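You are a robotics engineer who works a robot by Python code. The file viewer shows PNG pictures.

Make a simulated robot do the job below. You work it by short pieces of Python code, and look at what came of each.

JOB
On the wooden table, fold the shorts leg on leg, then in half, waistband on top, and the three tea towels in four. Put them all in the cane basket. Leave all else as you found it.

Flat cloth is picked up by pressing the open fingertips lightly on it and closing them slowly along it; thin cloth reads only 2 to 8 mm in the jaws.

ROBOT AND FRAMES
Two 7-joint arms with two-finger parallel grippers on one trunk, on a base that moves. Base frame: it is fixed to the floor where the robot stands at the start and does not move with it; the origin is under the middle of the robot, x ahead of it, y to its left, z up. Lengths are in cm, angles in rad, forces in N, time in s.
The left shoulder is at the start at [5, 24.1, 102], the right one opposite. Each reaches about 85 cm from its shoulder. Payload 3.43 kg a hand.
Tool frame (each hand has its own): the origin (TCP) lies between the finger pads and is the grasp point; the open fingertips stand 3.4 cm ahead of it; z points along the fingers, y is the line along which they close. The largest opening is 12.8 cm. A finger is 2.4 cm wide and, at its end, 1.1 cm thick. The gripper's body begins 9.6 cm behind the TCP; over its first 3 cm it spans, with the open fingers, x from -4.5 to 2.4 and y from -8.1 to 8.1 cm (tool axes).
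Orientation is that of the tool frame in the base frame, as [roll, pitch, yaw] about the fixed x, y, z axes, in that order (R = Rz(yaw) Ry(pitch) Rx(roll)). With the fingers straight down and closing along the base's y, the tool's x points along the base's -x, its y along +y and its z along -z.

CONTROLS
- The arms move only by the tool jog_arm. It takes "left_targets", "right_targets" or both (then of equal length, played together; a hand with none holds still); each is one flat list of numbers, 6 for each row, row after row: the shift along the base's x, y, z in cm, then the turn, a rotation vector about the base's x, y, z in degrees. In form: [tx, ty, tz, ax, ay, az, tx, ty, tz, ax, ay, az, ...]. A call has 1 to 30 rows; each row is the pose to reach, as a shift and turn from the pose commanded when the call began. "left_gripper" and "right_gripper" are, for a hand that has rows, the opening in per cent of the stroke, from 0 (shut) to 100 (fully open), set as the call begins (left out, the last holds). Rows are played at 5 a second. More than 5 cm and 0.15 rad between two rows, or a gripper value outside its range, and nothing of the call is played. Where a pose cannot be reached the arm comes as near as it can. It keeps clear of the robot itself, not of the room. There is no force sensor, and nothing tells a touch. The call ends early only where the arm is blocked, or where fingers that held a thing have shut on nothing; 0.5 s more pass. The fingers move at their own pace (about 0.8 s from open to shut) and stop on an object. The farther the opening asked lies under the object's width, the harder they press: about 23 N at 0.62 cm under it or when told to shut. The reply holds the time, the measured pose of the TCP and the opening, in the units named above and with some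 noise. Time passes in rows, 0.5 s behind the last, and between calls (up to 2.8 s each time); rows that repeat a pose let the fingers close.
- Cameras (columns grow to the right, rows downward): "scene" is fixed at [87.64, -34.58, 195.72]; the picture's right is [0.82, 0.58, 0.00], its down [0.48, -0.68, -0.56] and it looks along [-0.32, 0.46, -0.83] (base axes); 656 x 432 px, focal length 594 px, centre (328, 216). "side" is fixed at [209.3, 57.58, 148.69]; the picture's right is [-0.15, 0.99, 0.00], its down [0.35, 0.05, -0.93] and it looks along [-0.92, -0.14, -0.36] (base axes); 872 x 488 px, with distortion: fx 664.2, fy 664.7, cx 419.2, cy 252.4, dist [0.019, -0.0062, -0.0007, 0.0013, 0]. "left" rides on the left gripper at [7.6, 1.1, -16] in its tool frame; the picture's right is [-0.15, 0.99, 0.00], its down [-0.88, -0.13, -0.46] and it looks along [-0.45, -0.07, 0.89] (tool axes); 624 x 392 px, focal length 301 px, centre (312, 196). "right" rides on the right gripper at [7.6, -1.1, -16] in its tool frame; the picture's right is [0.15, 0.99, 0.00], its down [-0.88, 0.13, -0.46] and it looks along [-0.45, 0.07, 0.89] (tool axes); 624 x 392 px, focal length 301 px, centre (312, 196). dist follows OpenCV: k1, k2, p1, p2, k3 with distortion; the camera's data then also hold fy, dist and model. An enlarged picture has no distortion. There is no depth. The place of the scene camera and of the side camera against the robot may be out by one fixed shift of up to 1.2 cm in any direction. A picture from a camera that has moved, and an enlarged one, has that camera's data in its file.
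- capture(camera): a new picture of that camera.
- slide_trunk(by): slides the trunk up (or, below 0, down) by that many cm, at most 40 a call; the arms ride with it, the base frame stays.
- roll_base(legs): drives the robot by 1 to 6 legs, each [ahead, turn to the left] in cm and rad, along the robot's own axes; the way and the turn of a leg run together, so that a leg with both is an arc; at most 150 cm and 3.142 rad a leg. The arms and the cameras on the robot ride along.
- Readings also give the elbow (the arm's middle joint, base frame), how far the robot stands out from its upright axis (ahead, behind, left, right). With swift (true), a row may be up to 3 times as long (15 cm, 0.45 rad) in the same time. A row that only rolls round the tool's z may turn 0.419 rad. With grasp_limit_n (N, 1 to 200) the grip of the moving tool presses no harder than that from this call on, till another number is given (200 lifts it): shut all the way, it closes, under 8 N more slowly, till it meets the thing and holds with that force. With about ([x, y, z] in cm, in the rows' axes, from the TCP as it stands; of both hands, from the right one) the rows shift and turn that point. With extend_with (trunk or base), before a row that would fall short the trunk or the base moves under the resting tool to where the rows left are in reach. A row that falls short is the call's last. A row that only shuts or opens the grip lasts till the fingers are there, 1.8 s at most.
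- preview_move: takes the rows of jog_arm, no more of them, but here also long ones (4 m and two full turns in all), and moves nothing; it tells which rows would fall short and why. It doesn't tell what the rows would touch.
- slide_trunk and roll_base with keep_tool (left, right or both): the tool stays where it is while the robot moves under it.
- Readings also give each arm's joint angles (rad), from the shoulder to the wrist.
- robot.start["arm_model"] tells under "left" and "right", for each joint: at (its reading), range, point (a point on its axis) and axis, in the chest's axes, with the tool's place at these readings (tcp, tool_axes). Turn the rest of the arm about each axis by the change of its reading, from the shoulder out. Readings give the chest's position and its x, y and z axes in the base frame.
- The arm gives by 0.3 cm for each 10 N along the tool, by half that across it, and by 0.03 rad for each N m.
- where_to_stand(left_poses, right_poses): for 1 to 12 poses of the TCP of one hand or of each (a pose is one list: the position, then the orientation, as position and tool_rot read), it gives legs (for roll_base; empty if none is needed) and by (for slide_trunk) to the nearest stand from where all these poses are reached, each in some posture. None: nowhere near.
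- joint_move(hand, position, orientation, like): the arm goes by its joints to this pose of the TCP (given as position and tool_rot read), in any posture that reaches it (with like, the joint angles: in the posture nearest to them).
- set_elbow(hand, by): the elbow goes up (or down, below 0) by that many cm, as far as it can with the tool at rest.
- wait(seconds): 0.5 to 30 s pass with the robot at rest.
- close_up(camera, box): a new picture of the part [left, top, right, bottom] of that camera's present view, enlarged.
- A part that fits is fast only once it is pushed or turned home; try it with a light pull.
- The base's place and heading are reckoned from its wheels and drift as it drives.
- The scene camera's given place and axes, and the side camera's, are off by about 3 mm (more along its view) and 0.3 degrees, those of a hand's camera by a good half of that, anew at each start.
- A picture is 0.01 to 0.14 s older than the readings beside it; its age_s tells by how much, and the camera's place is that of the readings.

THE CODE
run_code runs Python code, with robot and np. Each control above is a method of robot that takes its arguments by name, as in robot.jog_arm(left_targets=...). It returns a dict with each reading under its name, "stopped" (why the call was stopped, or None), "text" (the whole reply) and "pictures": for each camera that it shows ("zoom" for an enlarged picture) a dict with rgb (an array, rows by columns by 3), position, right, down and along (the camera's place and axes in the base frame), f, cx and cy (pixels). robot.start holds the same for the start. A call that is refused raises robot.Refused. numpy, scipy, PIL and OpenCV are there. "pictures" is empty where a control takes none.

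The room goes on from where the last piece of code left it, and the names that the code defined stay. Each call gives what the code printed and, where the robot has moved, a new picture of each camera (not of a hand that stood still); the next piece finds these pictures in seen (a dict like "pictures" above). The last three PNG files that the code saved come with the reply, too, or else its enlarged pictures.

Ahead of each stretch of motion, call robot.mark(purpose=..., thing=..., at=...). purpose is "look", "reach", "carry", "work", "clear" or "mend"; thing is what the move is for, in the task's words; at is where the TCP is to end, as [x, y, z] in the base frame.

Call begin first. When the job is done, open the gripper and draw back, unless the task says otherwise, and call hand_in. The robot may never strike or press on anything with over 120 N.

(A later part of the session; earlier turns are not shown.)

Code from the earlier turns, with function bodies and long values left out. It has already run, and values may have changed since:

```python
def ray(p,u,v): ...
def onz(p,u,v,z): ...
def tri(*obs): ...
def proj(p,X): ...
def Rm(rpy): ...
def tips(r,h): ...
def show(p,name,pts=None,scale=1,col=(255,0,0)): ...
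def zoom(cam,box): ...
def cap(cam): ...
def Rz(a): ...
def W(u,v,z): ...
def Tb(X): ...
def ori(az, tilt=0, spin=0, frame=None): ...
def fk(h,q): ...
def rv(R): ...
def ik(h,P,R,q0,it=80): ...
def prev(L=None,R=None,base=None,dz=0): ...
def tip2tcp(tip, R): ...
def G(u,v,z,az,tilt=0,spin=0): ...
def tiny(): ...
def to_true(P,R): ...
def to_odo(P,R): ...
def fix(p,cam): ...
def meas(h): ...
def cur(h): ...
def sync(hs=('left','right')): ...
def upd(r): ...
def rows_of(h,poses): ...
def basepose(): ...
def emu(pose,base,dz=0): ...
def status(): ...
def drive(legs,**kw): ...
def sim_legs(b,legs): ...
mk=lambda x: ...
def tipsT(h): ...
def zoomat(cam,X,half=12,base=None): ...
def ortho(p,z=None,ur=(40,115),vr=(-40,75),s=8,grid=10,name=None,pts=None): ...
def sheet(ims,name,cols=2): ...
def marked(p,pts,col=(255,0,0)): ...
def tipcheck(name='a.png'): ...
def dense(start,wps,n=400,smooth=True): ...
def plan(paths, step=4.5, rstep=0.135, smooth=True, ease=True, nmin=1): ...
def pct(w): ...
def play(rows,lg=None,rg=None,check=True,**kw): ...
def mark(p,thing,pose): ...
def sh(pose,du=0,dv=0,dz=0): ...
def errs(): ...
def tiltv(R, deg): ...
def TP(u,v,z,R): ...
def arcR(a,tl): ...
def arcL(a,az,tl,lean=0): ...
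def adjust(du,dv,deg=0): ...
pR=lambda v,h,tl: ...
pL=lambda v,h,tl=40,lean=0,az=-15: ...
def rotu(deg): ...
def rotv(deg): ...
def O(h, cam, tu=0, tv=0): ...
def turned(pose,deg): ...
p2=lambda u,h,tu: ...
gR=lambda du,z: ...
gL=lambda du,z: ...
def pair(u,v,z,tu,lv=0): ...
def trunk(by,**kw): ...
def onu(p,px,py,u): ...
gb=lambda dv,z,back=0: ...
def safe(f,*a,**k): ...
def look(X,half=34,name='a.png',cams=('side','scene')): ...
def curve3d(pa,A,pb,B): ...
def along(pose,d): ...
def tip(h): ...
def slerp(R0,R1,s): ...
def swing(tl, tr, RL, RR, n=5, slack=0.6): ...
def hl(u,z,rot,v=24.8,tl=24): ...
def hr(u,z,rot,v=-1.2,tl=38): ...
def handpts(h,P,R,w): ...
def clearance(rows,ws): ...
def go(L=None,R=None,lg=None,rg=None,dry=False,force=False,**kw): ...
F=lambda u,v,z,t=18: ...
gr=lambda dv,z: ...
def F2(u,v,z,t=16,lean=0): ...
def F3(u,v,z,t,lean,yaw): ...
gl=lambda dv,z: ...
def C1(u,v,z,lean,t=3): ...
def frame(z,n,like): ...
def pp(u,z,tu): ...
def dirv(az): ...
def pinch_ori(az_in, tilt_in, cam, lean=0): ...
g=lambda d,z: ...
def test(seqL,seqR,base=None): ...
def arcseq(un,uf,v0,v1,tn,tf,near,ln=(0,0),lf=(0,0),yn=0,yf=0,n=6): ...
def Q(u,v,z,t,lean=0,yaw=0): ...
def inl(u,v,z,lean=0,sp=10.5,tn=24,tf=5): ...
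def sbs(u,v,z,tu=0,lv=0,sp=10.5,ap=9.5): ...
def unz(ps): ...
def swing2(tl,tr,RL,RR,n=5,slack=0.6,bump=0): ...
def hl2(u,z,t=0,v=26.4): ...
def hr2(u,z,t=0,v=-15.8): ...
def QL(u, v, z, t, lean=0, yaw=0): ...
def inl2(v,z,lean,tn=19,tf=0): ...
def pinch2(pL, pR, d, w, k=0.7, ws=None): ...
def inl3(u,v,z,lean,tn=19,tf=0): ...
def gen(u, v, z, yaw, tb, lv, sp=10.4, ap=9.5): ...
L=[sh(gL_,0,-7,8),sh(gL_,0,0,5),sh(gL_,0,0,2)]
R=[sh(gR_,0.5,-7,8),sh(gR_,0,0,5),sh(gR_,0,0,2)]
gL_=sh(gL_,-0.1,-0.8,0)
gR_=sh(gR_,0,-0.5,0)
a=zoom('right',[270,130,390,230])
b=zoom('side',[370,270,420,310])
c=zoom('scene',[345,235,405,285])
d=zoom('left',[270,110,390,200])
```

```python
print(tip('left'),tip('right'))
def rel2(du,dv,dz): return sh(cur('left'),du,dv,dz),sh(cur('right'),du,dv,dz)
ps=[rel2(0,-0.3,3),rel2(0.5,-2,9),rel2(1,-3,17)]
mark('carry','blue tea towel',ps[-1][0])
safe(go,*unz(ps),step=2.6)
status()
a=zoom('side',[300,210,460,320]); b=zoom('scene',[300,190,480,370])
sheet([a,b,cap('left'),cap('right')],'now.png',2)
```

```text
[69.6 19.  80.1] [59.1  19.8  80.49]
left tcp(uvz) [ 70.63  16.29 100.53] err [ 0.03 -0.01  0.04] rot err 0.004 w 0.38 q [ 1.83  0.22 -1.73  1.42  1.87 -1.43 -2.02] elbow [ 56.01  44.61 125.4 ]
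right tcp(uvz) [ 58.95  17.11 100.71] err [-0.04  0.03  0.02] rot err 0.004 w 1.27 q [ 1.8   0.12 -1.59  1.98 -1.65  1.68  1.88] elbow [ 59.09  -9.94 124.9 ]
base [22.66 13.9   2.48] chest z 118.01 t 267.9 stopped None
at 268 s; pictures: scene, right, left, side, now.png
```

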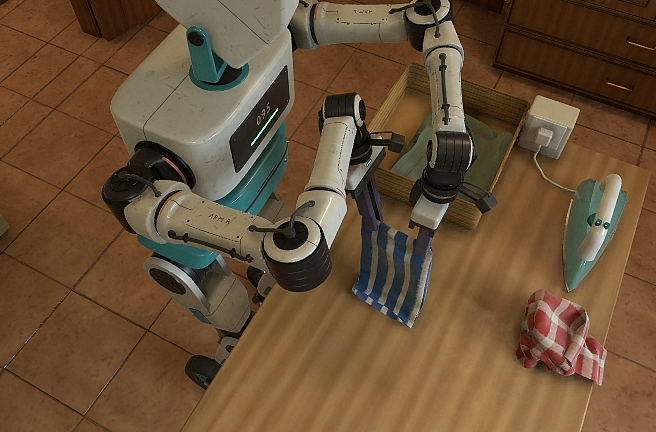

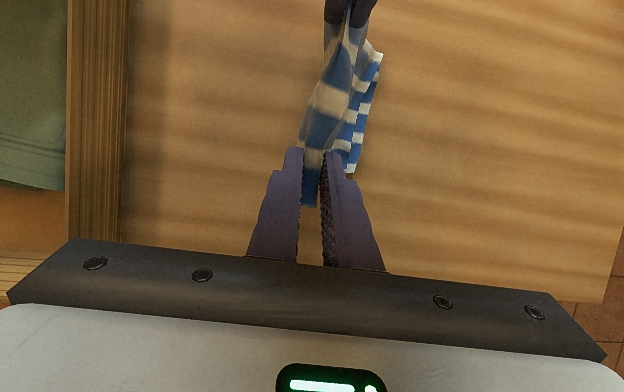

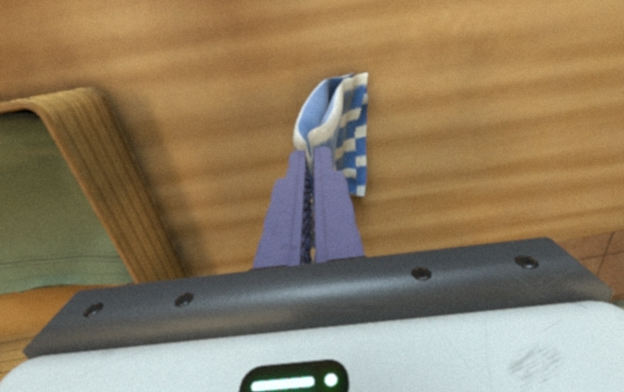

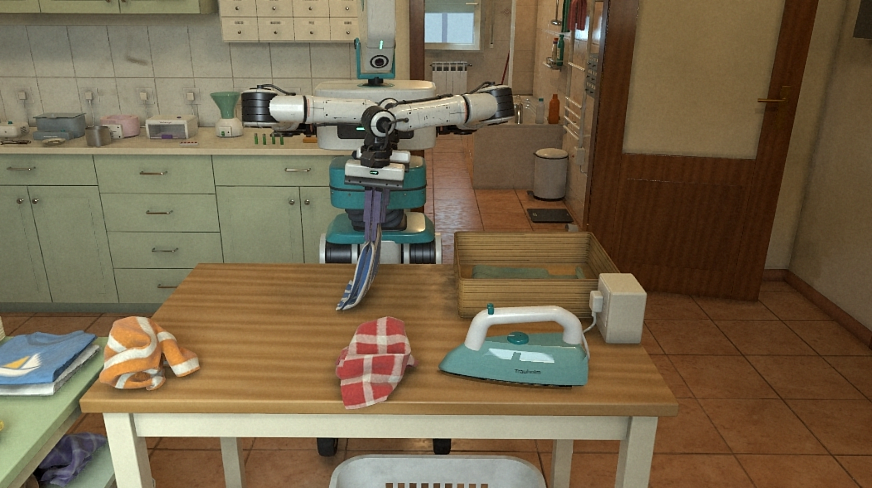

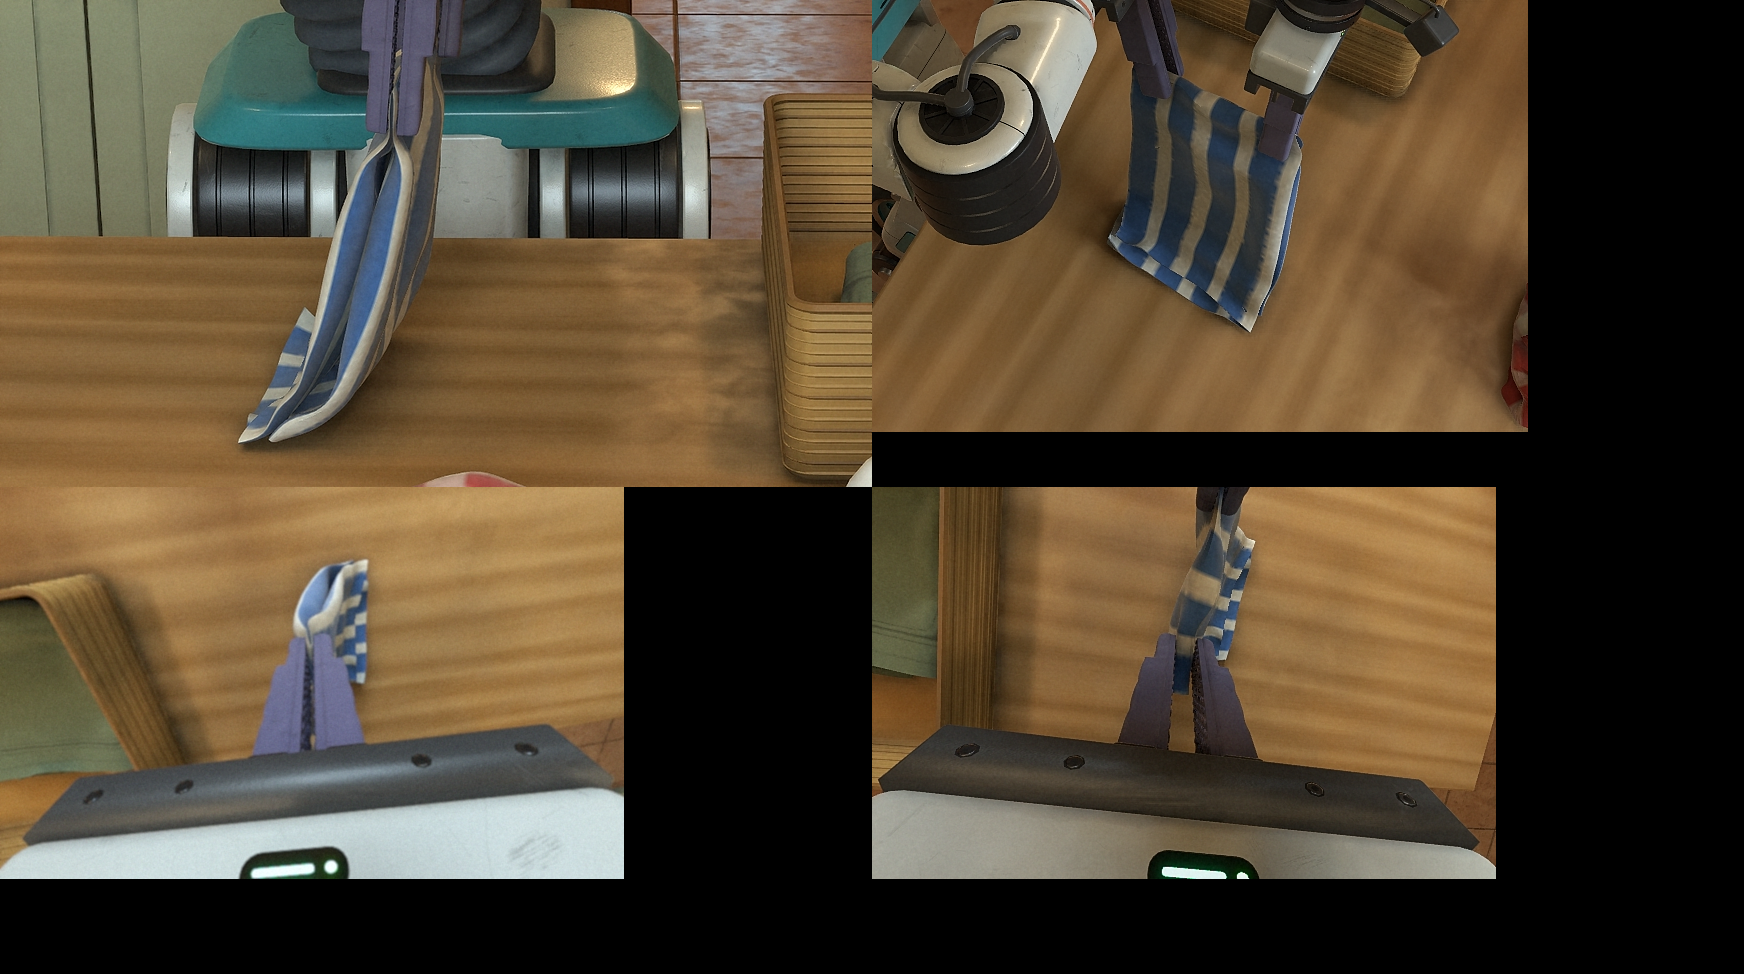

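```python
B=(22.66,13.9,39)
pe=[emu(p,B) for p in gen(66,58,115,90,28,9.5,10.5)]
ps=[gen(66,14,104,2,5,9.5,10.5),gen(72,16,112,22,12,9.5,10.5),tuple(pe)]
print(go(*unz(ps),dry=True),Tb(pe[0][0]))
mark('carry','blue tea towel',gen(66,58,115,90,28,9.5)[0])
safe(go,*unz(ps),step=3.5)
r=drive([[0,np.radians(39-basepose()[2])]])
status()
a=zoom('side',[420,90,680,330]); b=zoom('scene',[340,0,560,232])
sheet([a,b,cap('left'),cap('right')],'now.png',2)
```

```text
(11, 'every row is in reach') [ 85.58  28.72 118.  ]
left tcp(uvz) [ 64.9   62.96 117.93] err [0. 0. 0.] rot err 0.000 w 0.38 q [ 2.01  0.43 -1.66  1.08  1.88 -1.35 -1.58] elbow [ 25.08  61.05 130.2 ]
right tcp(uvz) [ 64.79  51.37 117.79] err [0. 0. 0.] rot err 0.000 w 1.12 q [ 2.04  0.07 -1.57  1.3  -1.68  1.56  0.25] elbow [ 63.27  15.63 132.1 ]
base [22.86 14.3  38.8 ] chest z 117.96 t 273.7 stopped None
at 274 s; pictures: scene, right, left, side, now.png
```

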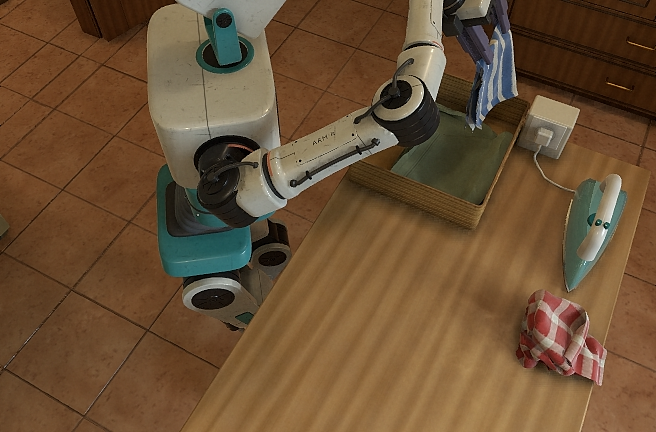

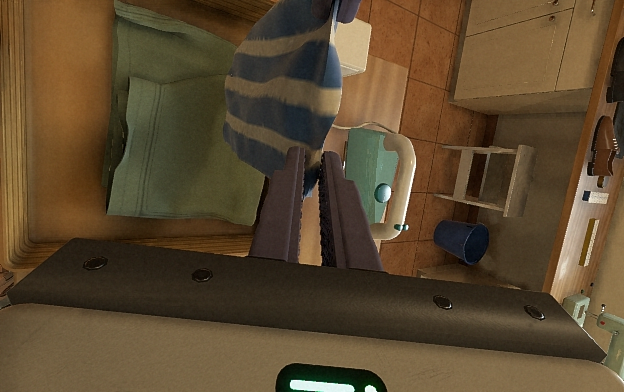

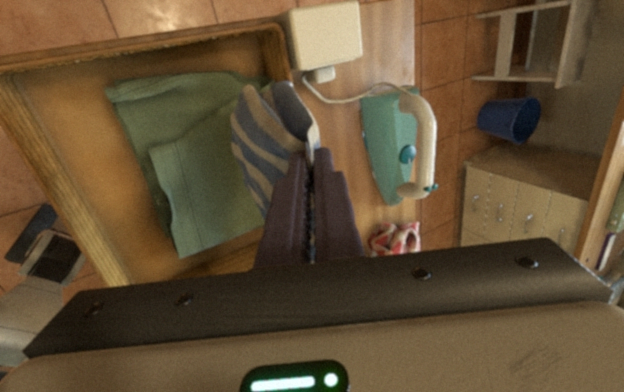

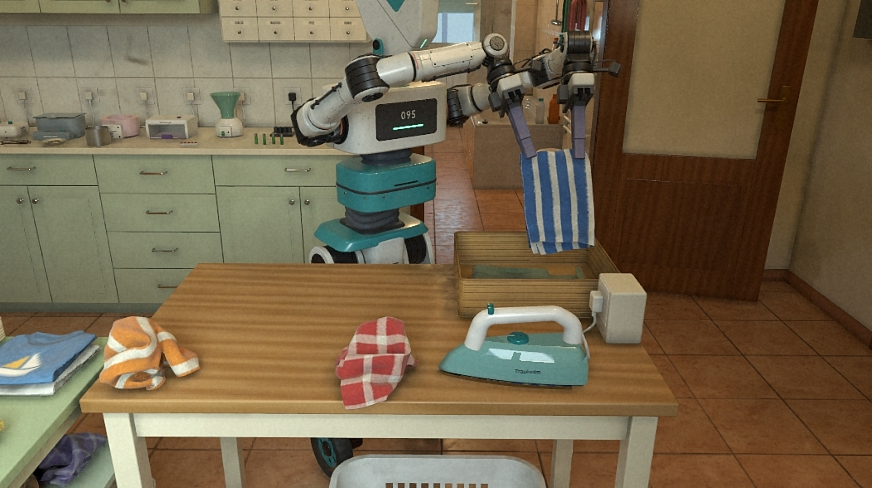

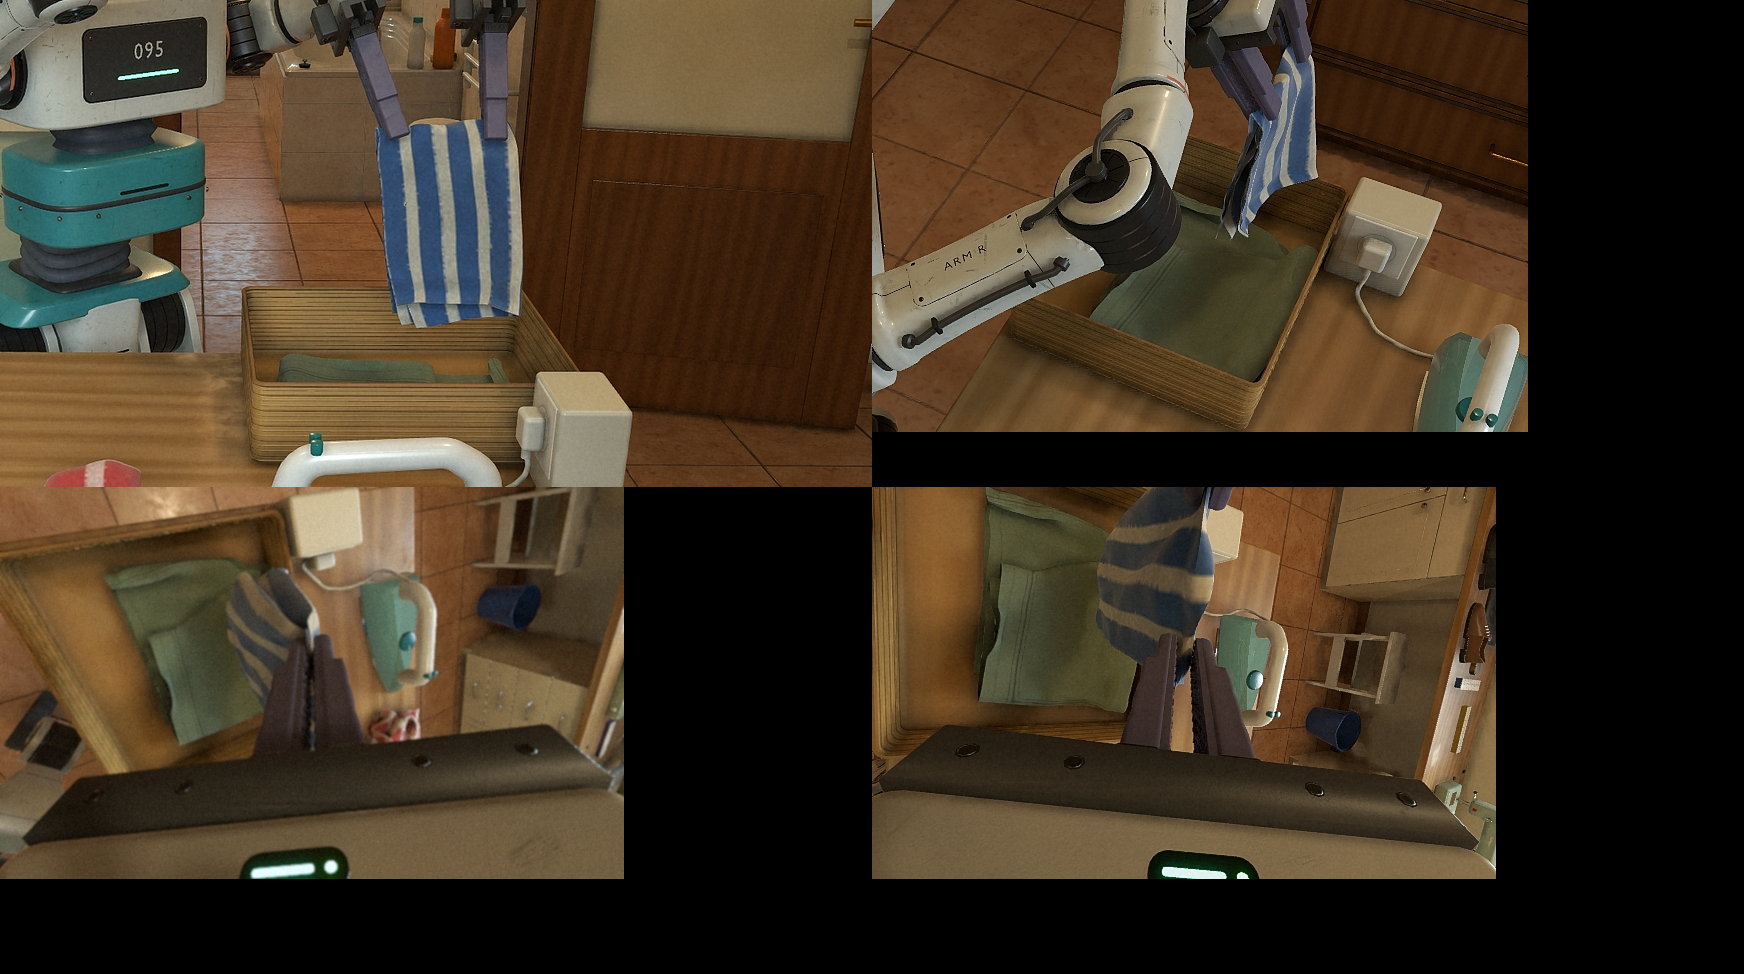

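```python
for o in(((a,402,323),(b,1232-872,238)),((a,520,315),(b,1317-872,178))):
    X,e=tri(*o);print(Tb(X).round(1),e)
for h in('left','right'):
    P=W(*tip(h));print(h,tip(h).round(1),proj(a,P).round(1),proj(b,P).round(1))
tipcheck()
```

```text
[66.8 54.1 93.2] [0.19, 0.19]
[73.2 66.  96.5] [0.4, 0.4]
left [ 66.5  63.  114.9] [492.1 140.9] [422.1  52.6]
right [ 66.3  52.5 115. ] [397.2 139.8] [389.6 107.3]
at 276 s; pictures: a.png
```

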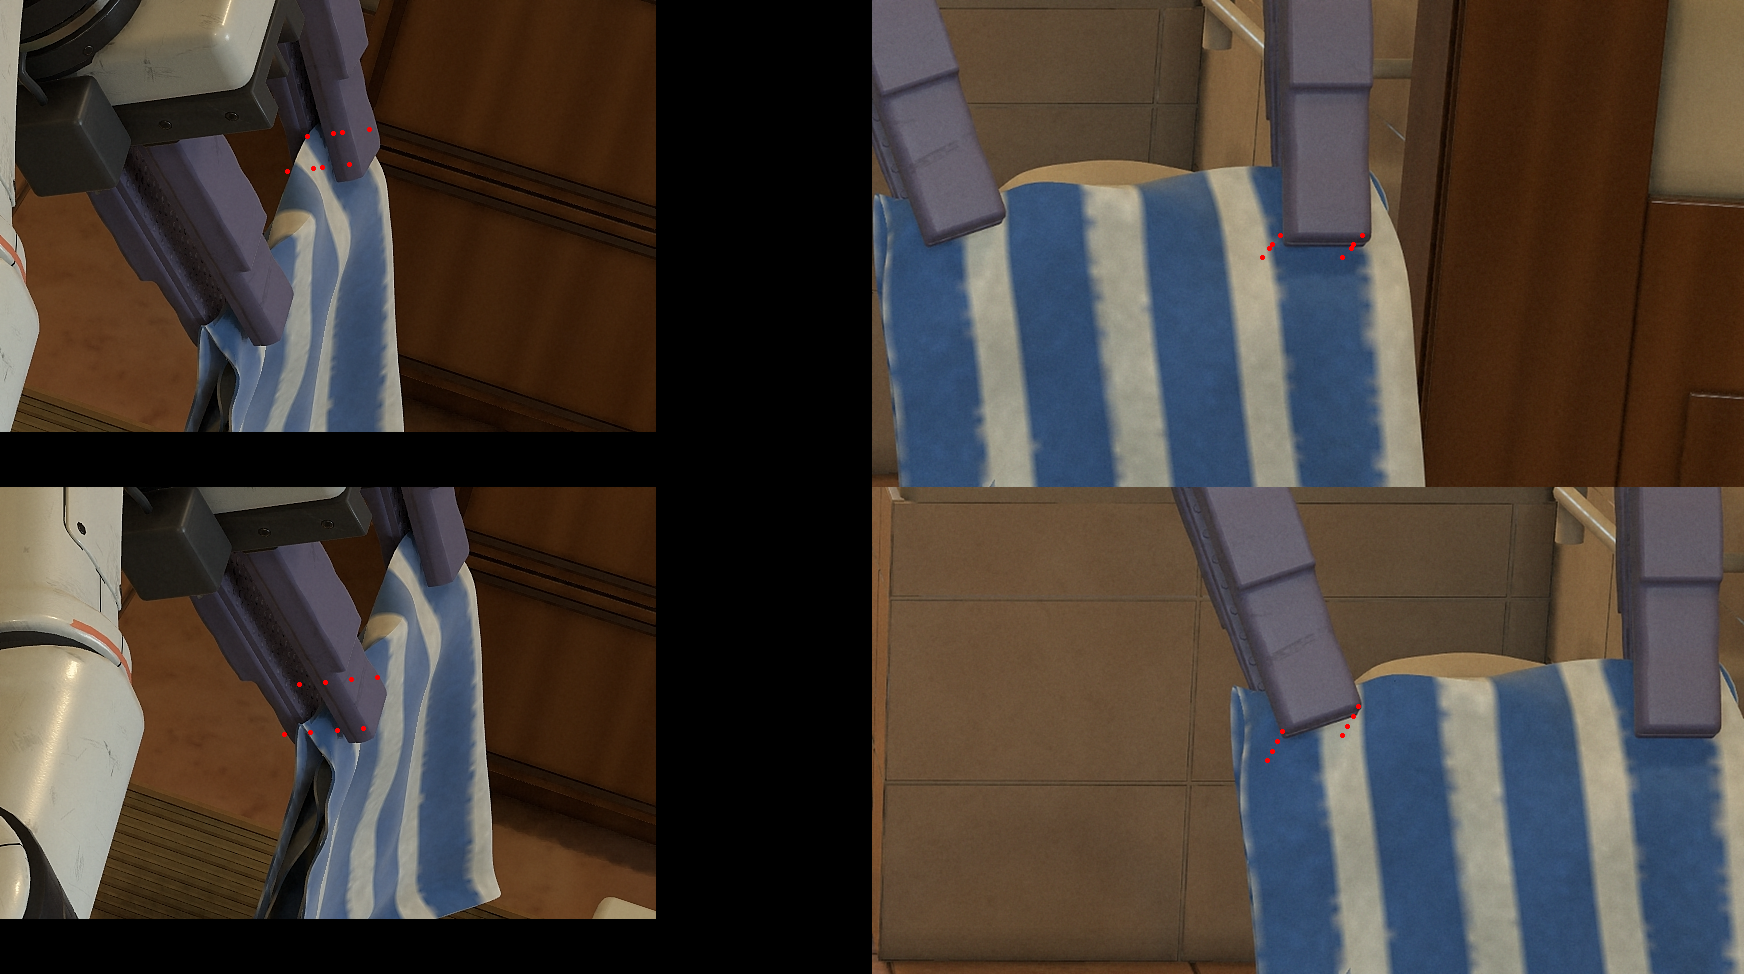

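```python
adjust(0.5,0);sync()
a=zoom('side',[480,140,660,270]); b=zoom('scene',[420,0,560,150]);c=zoom('right',[180,0,420,230]);d=zoom('left',[180,40,420,230])
sheet([a,b,c,d],'now.png',2)
```

```text
at 276 s; pictures: now.png
```

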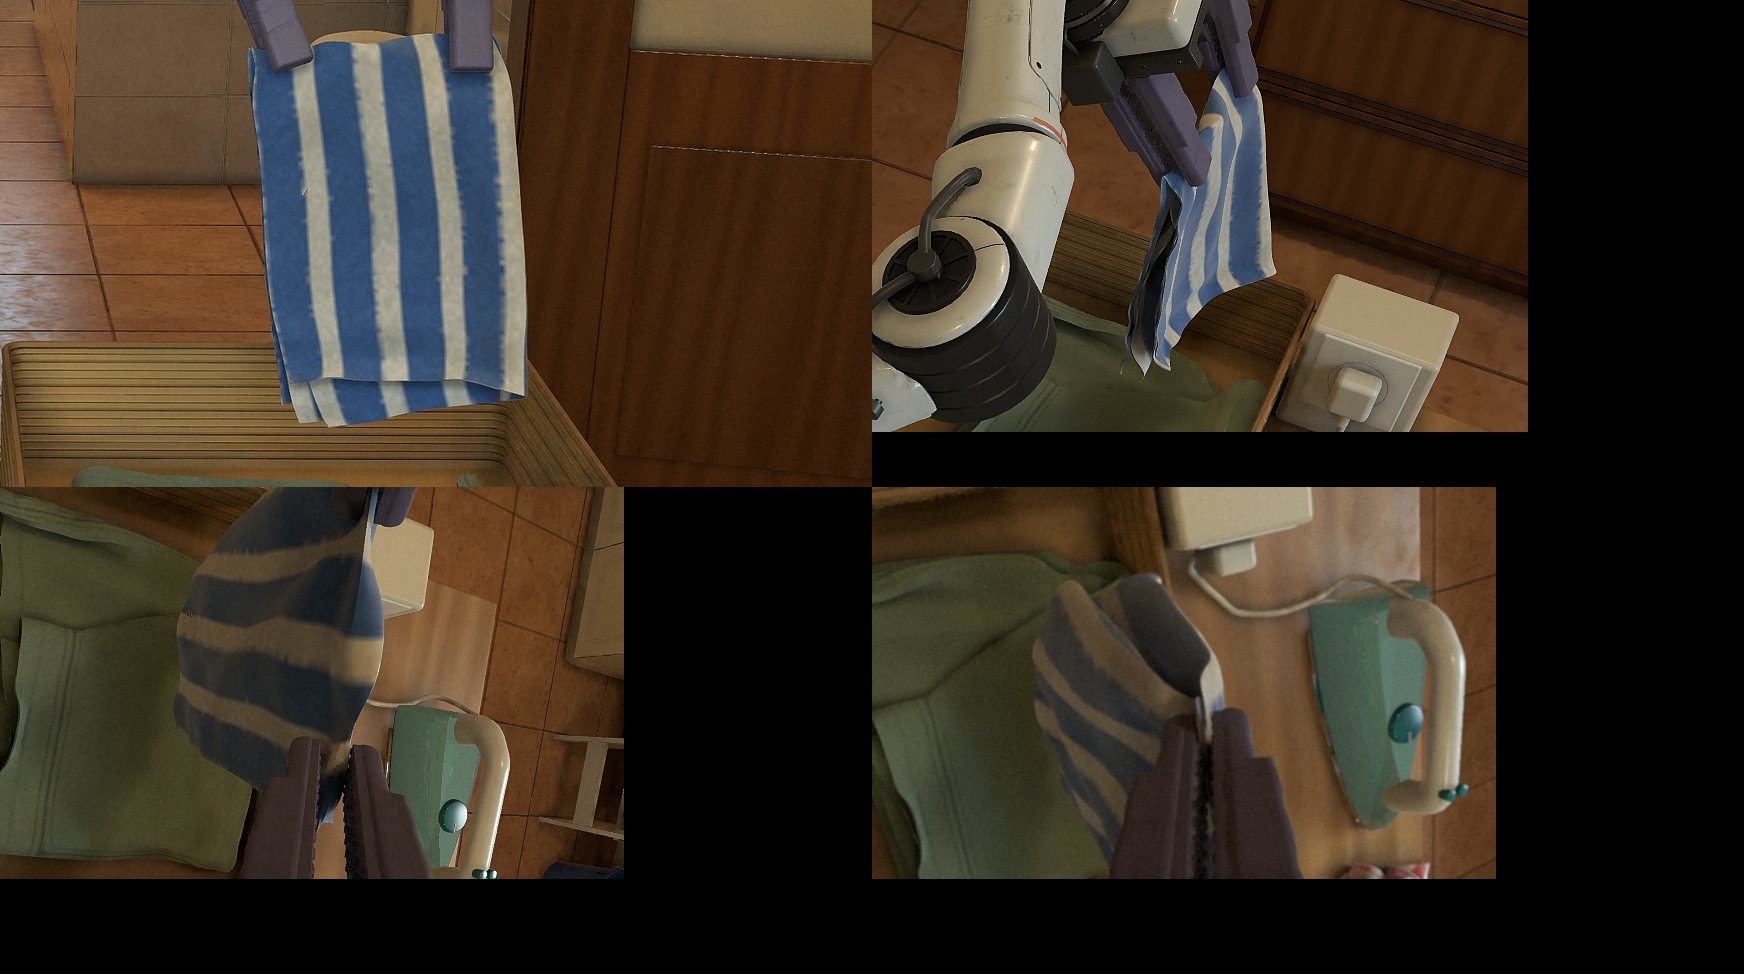

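```python
for o in(((a,290,382),(b,297,368)),((a,524,398),(b,404,273)),((a,328,427),(b,272,375)),((a,299,422),(b,250,374)),((a,409,381),(b,335,305))):
    X,e=tri(*o);print(Tb(X).round(1),e)
print(tip('left'),tip('right'))
```

```text
[69.6 53.  95.9] [0.34, 0.34]
[73.9 66.4 96.6] [0.31, 0.31]
[67.5 55.7 91.9] [0.66, 0.66]
[65.9 54.3 91.9] [0.26, 0.26]
[70.1 60.3 96.3] [0.17, 0.17]
[ 66.99  62.97 114.92] [ 66.81  52.47 114.95]
at 276 s; pictures: none, as the robot has not moved
```

```python
way=[(69.5,60,109,106,30),(71.5,60.2,105,110,33),(70.3,60.4,101.3,108,33),(66,61,96,100,31),(60.5,61.5,90,94,28),(55.6,61.7,85.0,90,22)]
ps=[gen(u,v,z,y,t,9.5,10.5) for u,v,z,y,t in way]
print(go(*unz(ps+[gen(51.5,61.7,85.3,90,10,9.5),gen(53,61,96,90,8,9.5)]),dry=True))
mark('carry','blue tea towel',ps[-1][0])
safe(go,*unz(ps[:4]),step=2.2)
status()
a=zoom('side',[470,170,660,300]); b=zoom('scene',[390,40,550,190])
sheet([a,b,cap('left'),cap('right')],'now.png',2)
```

```text
(15, 'every row is in reach')
left tcp(uvz) [63.29 65.85 98.89] err [-0.07 -0.02 -0.02] rot err 0.003 w 0.38 q [ 1.78  0.63 -1.86  1.46  1.58 -0.92 -1.21] elbow [ 21.51  65.15 122.9 ]
right tcp(uvz) [65.45 54.5  98.73] err [-0.02  0.05 -0.03] rot err 0.007 w 1.1 q [ 1.71  0.08 -1.75  1.44 -2.03  1.27  0.31] elbow [ 66.52  17.26 121.9 ]
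base [23.36 14.3  38.8 ] chest z 117.99 t 278.9 stopped None
at 279 s; pictures: scene, right, left, side, now.png
```

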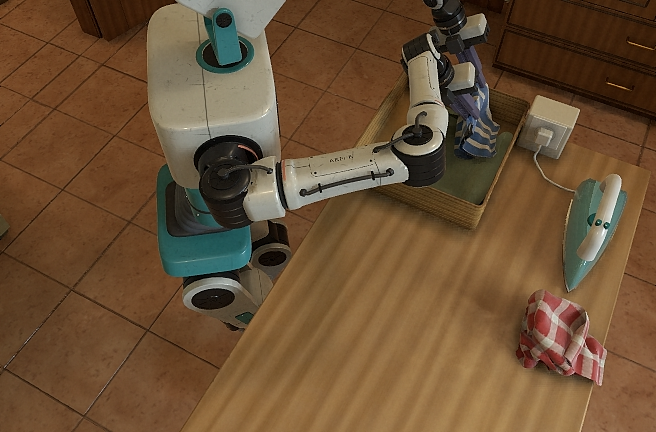

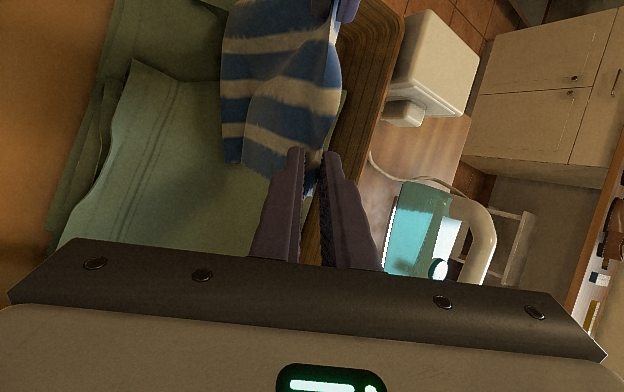

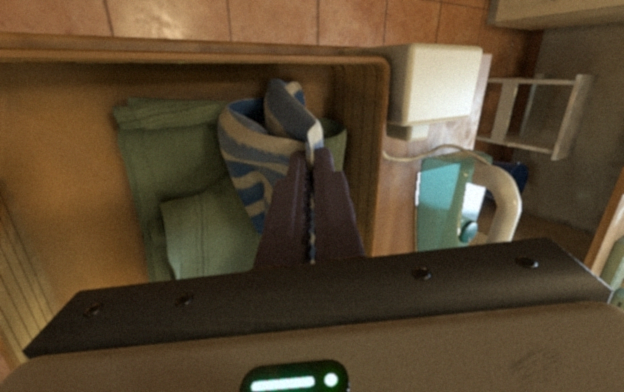

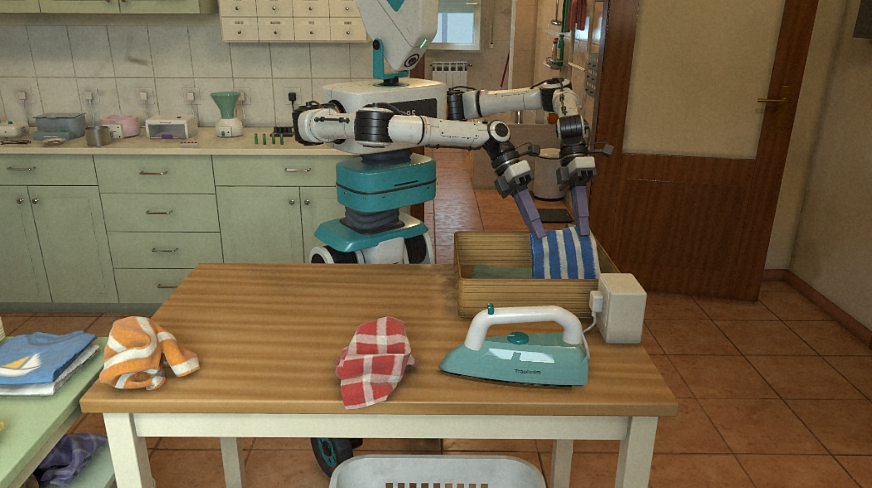

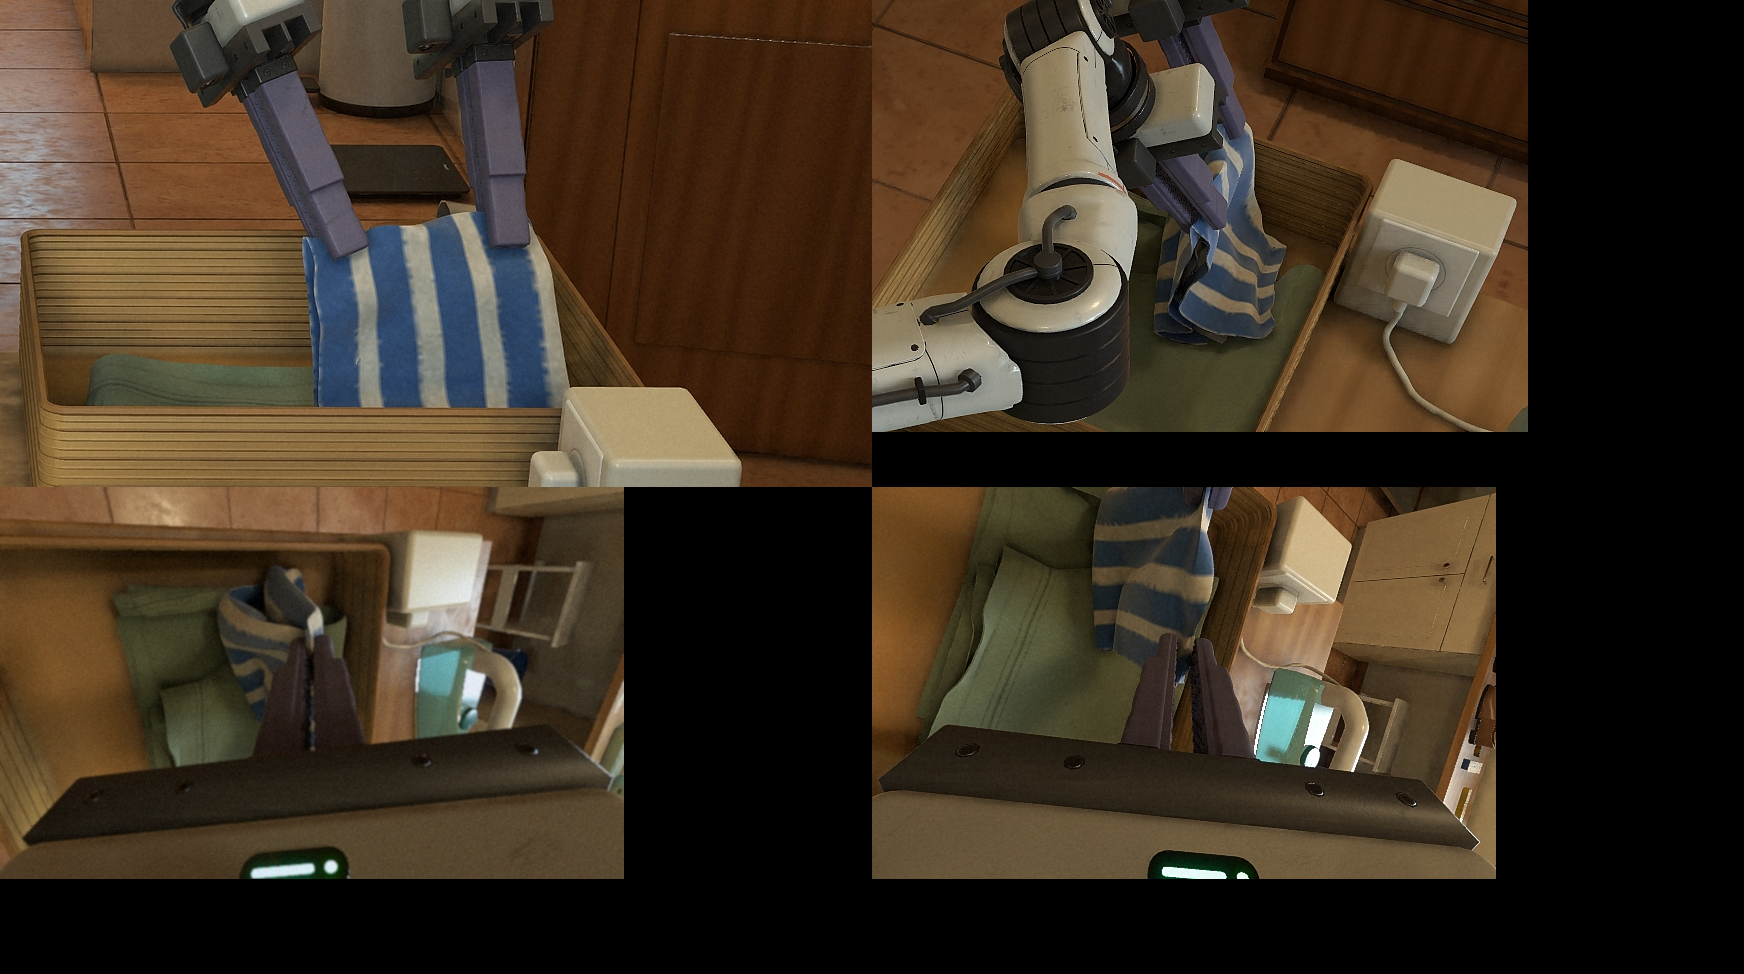

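```python
a=zoom('scene',[440,110,520,170]);c=zoom('left',[190,60,370,200]);d=zoom('right',[190,40,370,210])
sheet([a,c,d],'now.png',2)
for p in((470,330),(500,90)):print(Tb(onz(a,*p,82.5)).round(1))
```

```text
[75.7 59.  82.5]
[73.  70.3 82.5]
at 279 s; pictures: now.png
```

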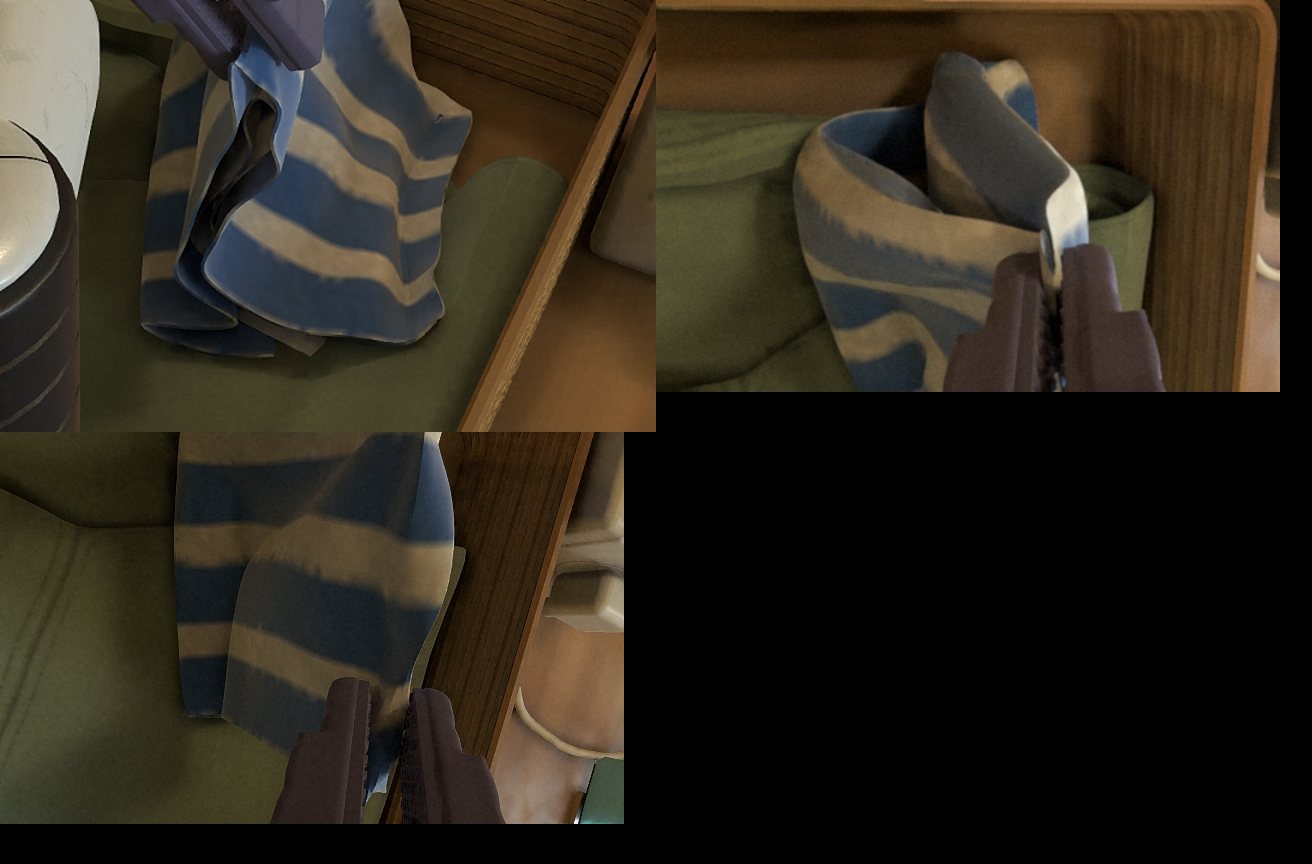

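```python
for p,z in(((275,355),82.3),((315,355),82.5),((430,330),82.8),((470,115),82.5),((143,328),83)):print(Tb(onz(a,*p,z)).round(1))
for p,z in(((1030-656,100),81.5),((950-656,58),81.5),((800-656,150),83),((190,716-432),83)):
    print(Tb(onz(c if p[1]<200 else d,*p,z)).round(1))
print(tip('left'),tip('right'))
```

```text
[70.1 55.  82.3]
[71.3 55.5 82.5]
[74.5 58.1 82.8]
[72.5 68.7 82.5]
[65.7 53.4 83. ]
[72.3 69.8 81.5]
[68.8 71.4 81.5]
[62.4 68.5 83. ]
[65.5 54.3 83. ]
[65.09 66.17 96.  ] [66.91 55.83 96.  ]
at 279 s; pictures: none, as the robot has not moved
```

```python
way=[(70,60.6,101.5,102,35),(74,60.2,105,102,40),(75.5,60.2,104.5,102,42)]
ps=[gen(u,v,z,y,t,9.5,10.5) for u,v,z,y,t in way]
way2=[(75.3,60.3,102,102,41),(73.5,60.5,99.5,101,39),(69.5,60.9,96,98,35)]
ps2=[gen(u,v,z,y,t,9.5,10.5) for u,v,z,y,t in way2]
print(go(*unz(ps+ps2),dry=True))
mark('mend','blue tea towel',ps2[-1][0])
safe(go,*unz(ps),step=2.2)
safe(go,*unz(ps2),step=1.6)
status()
a=zoom('scene',[440,100,530,175]);c=zoom('left',[170,40,390,220]);d=zoom('right',[170,20,390,220])
sheet([a,c,d],'now.png',2)
```

```text
(7, 'every row is in reach')
left tcp(uvz) [66.82 65.9  98.76] err [-0.02  0.07 -0.03] rot err 0.004 w 0.38 q [ 1.74  0.56 -1.85  1.36  1.58 -0.83 -1.27] elbow [ 23.54  64.46 122.  ]
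right tcp(uvz) [68.48 54.38 98.65] err [-0.07  0.03  0.02] rot err 0.007 w 1.1 q [ 1.71  0.09 -1.78  1.42 -2.1   1.26  0.33] elbow [ 66.78  16.93 121.7 ]
base [23.36 14.3  38.8 ] chest z 117.87 t 283.8 stopped None
at 284 s; pictures: scene, right, left, side, now.png
```

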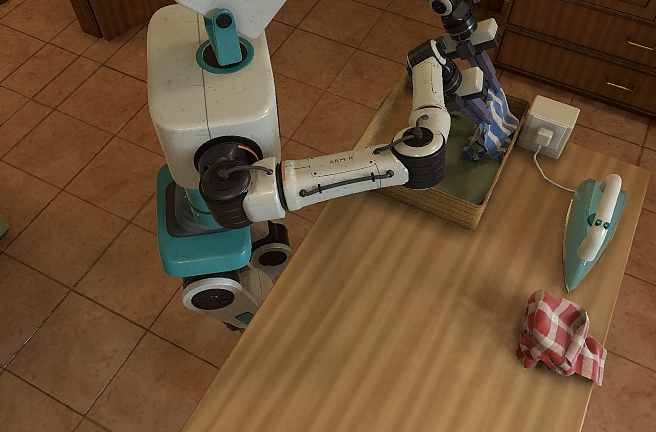

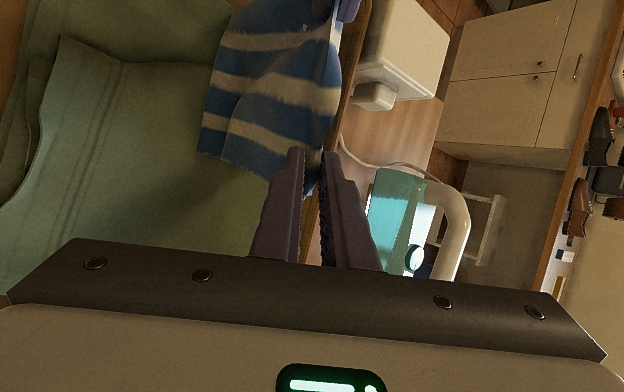

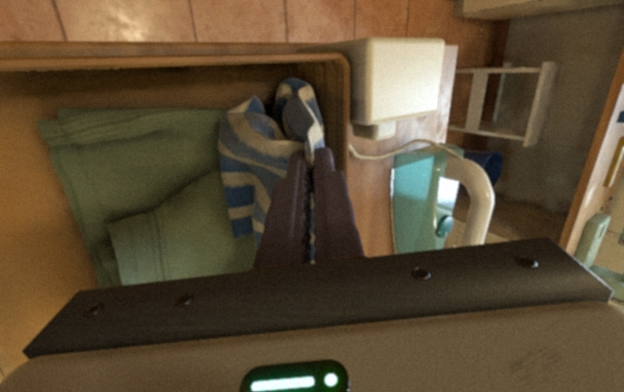

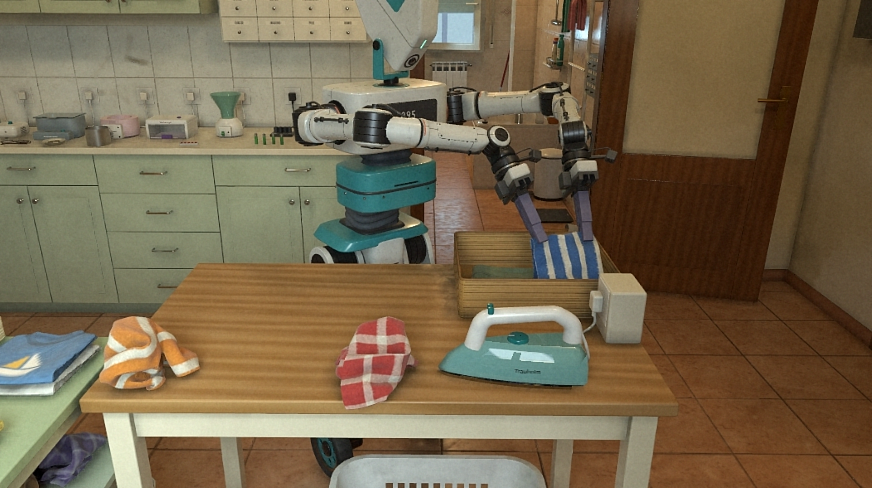

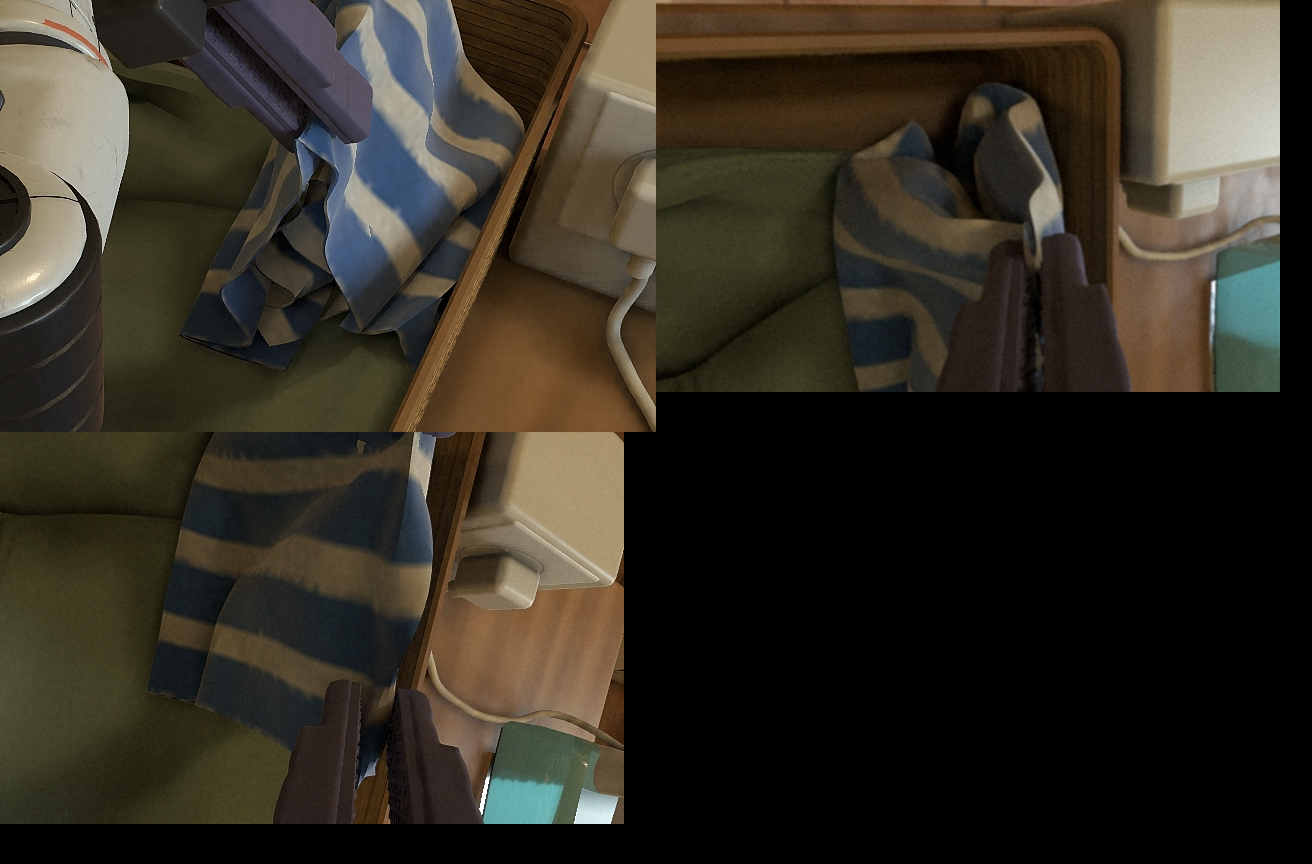

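```python
a=zoom('scene',[455,115,515,165]);c=zoom('left',[200,60,350,250]);d=zoom('side',[520,215,620,290])
sheet([a,c,d],'now.png',2)
```

```text
at 284 s; pictures: now.png
```

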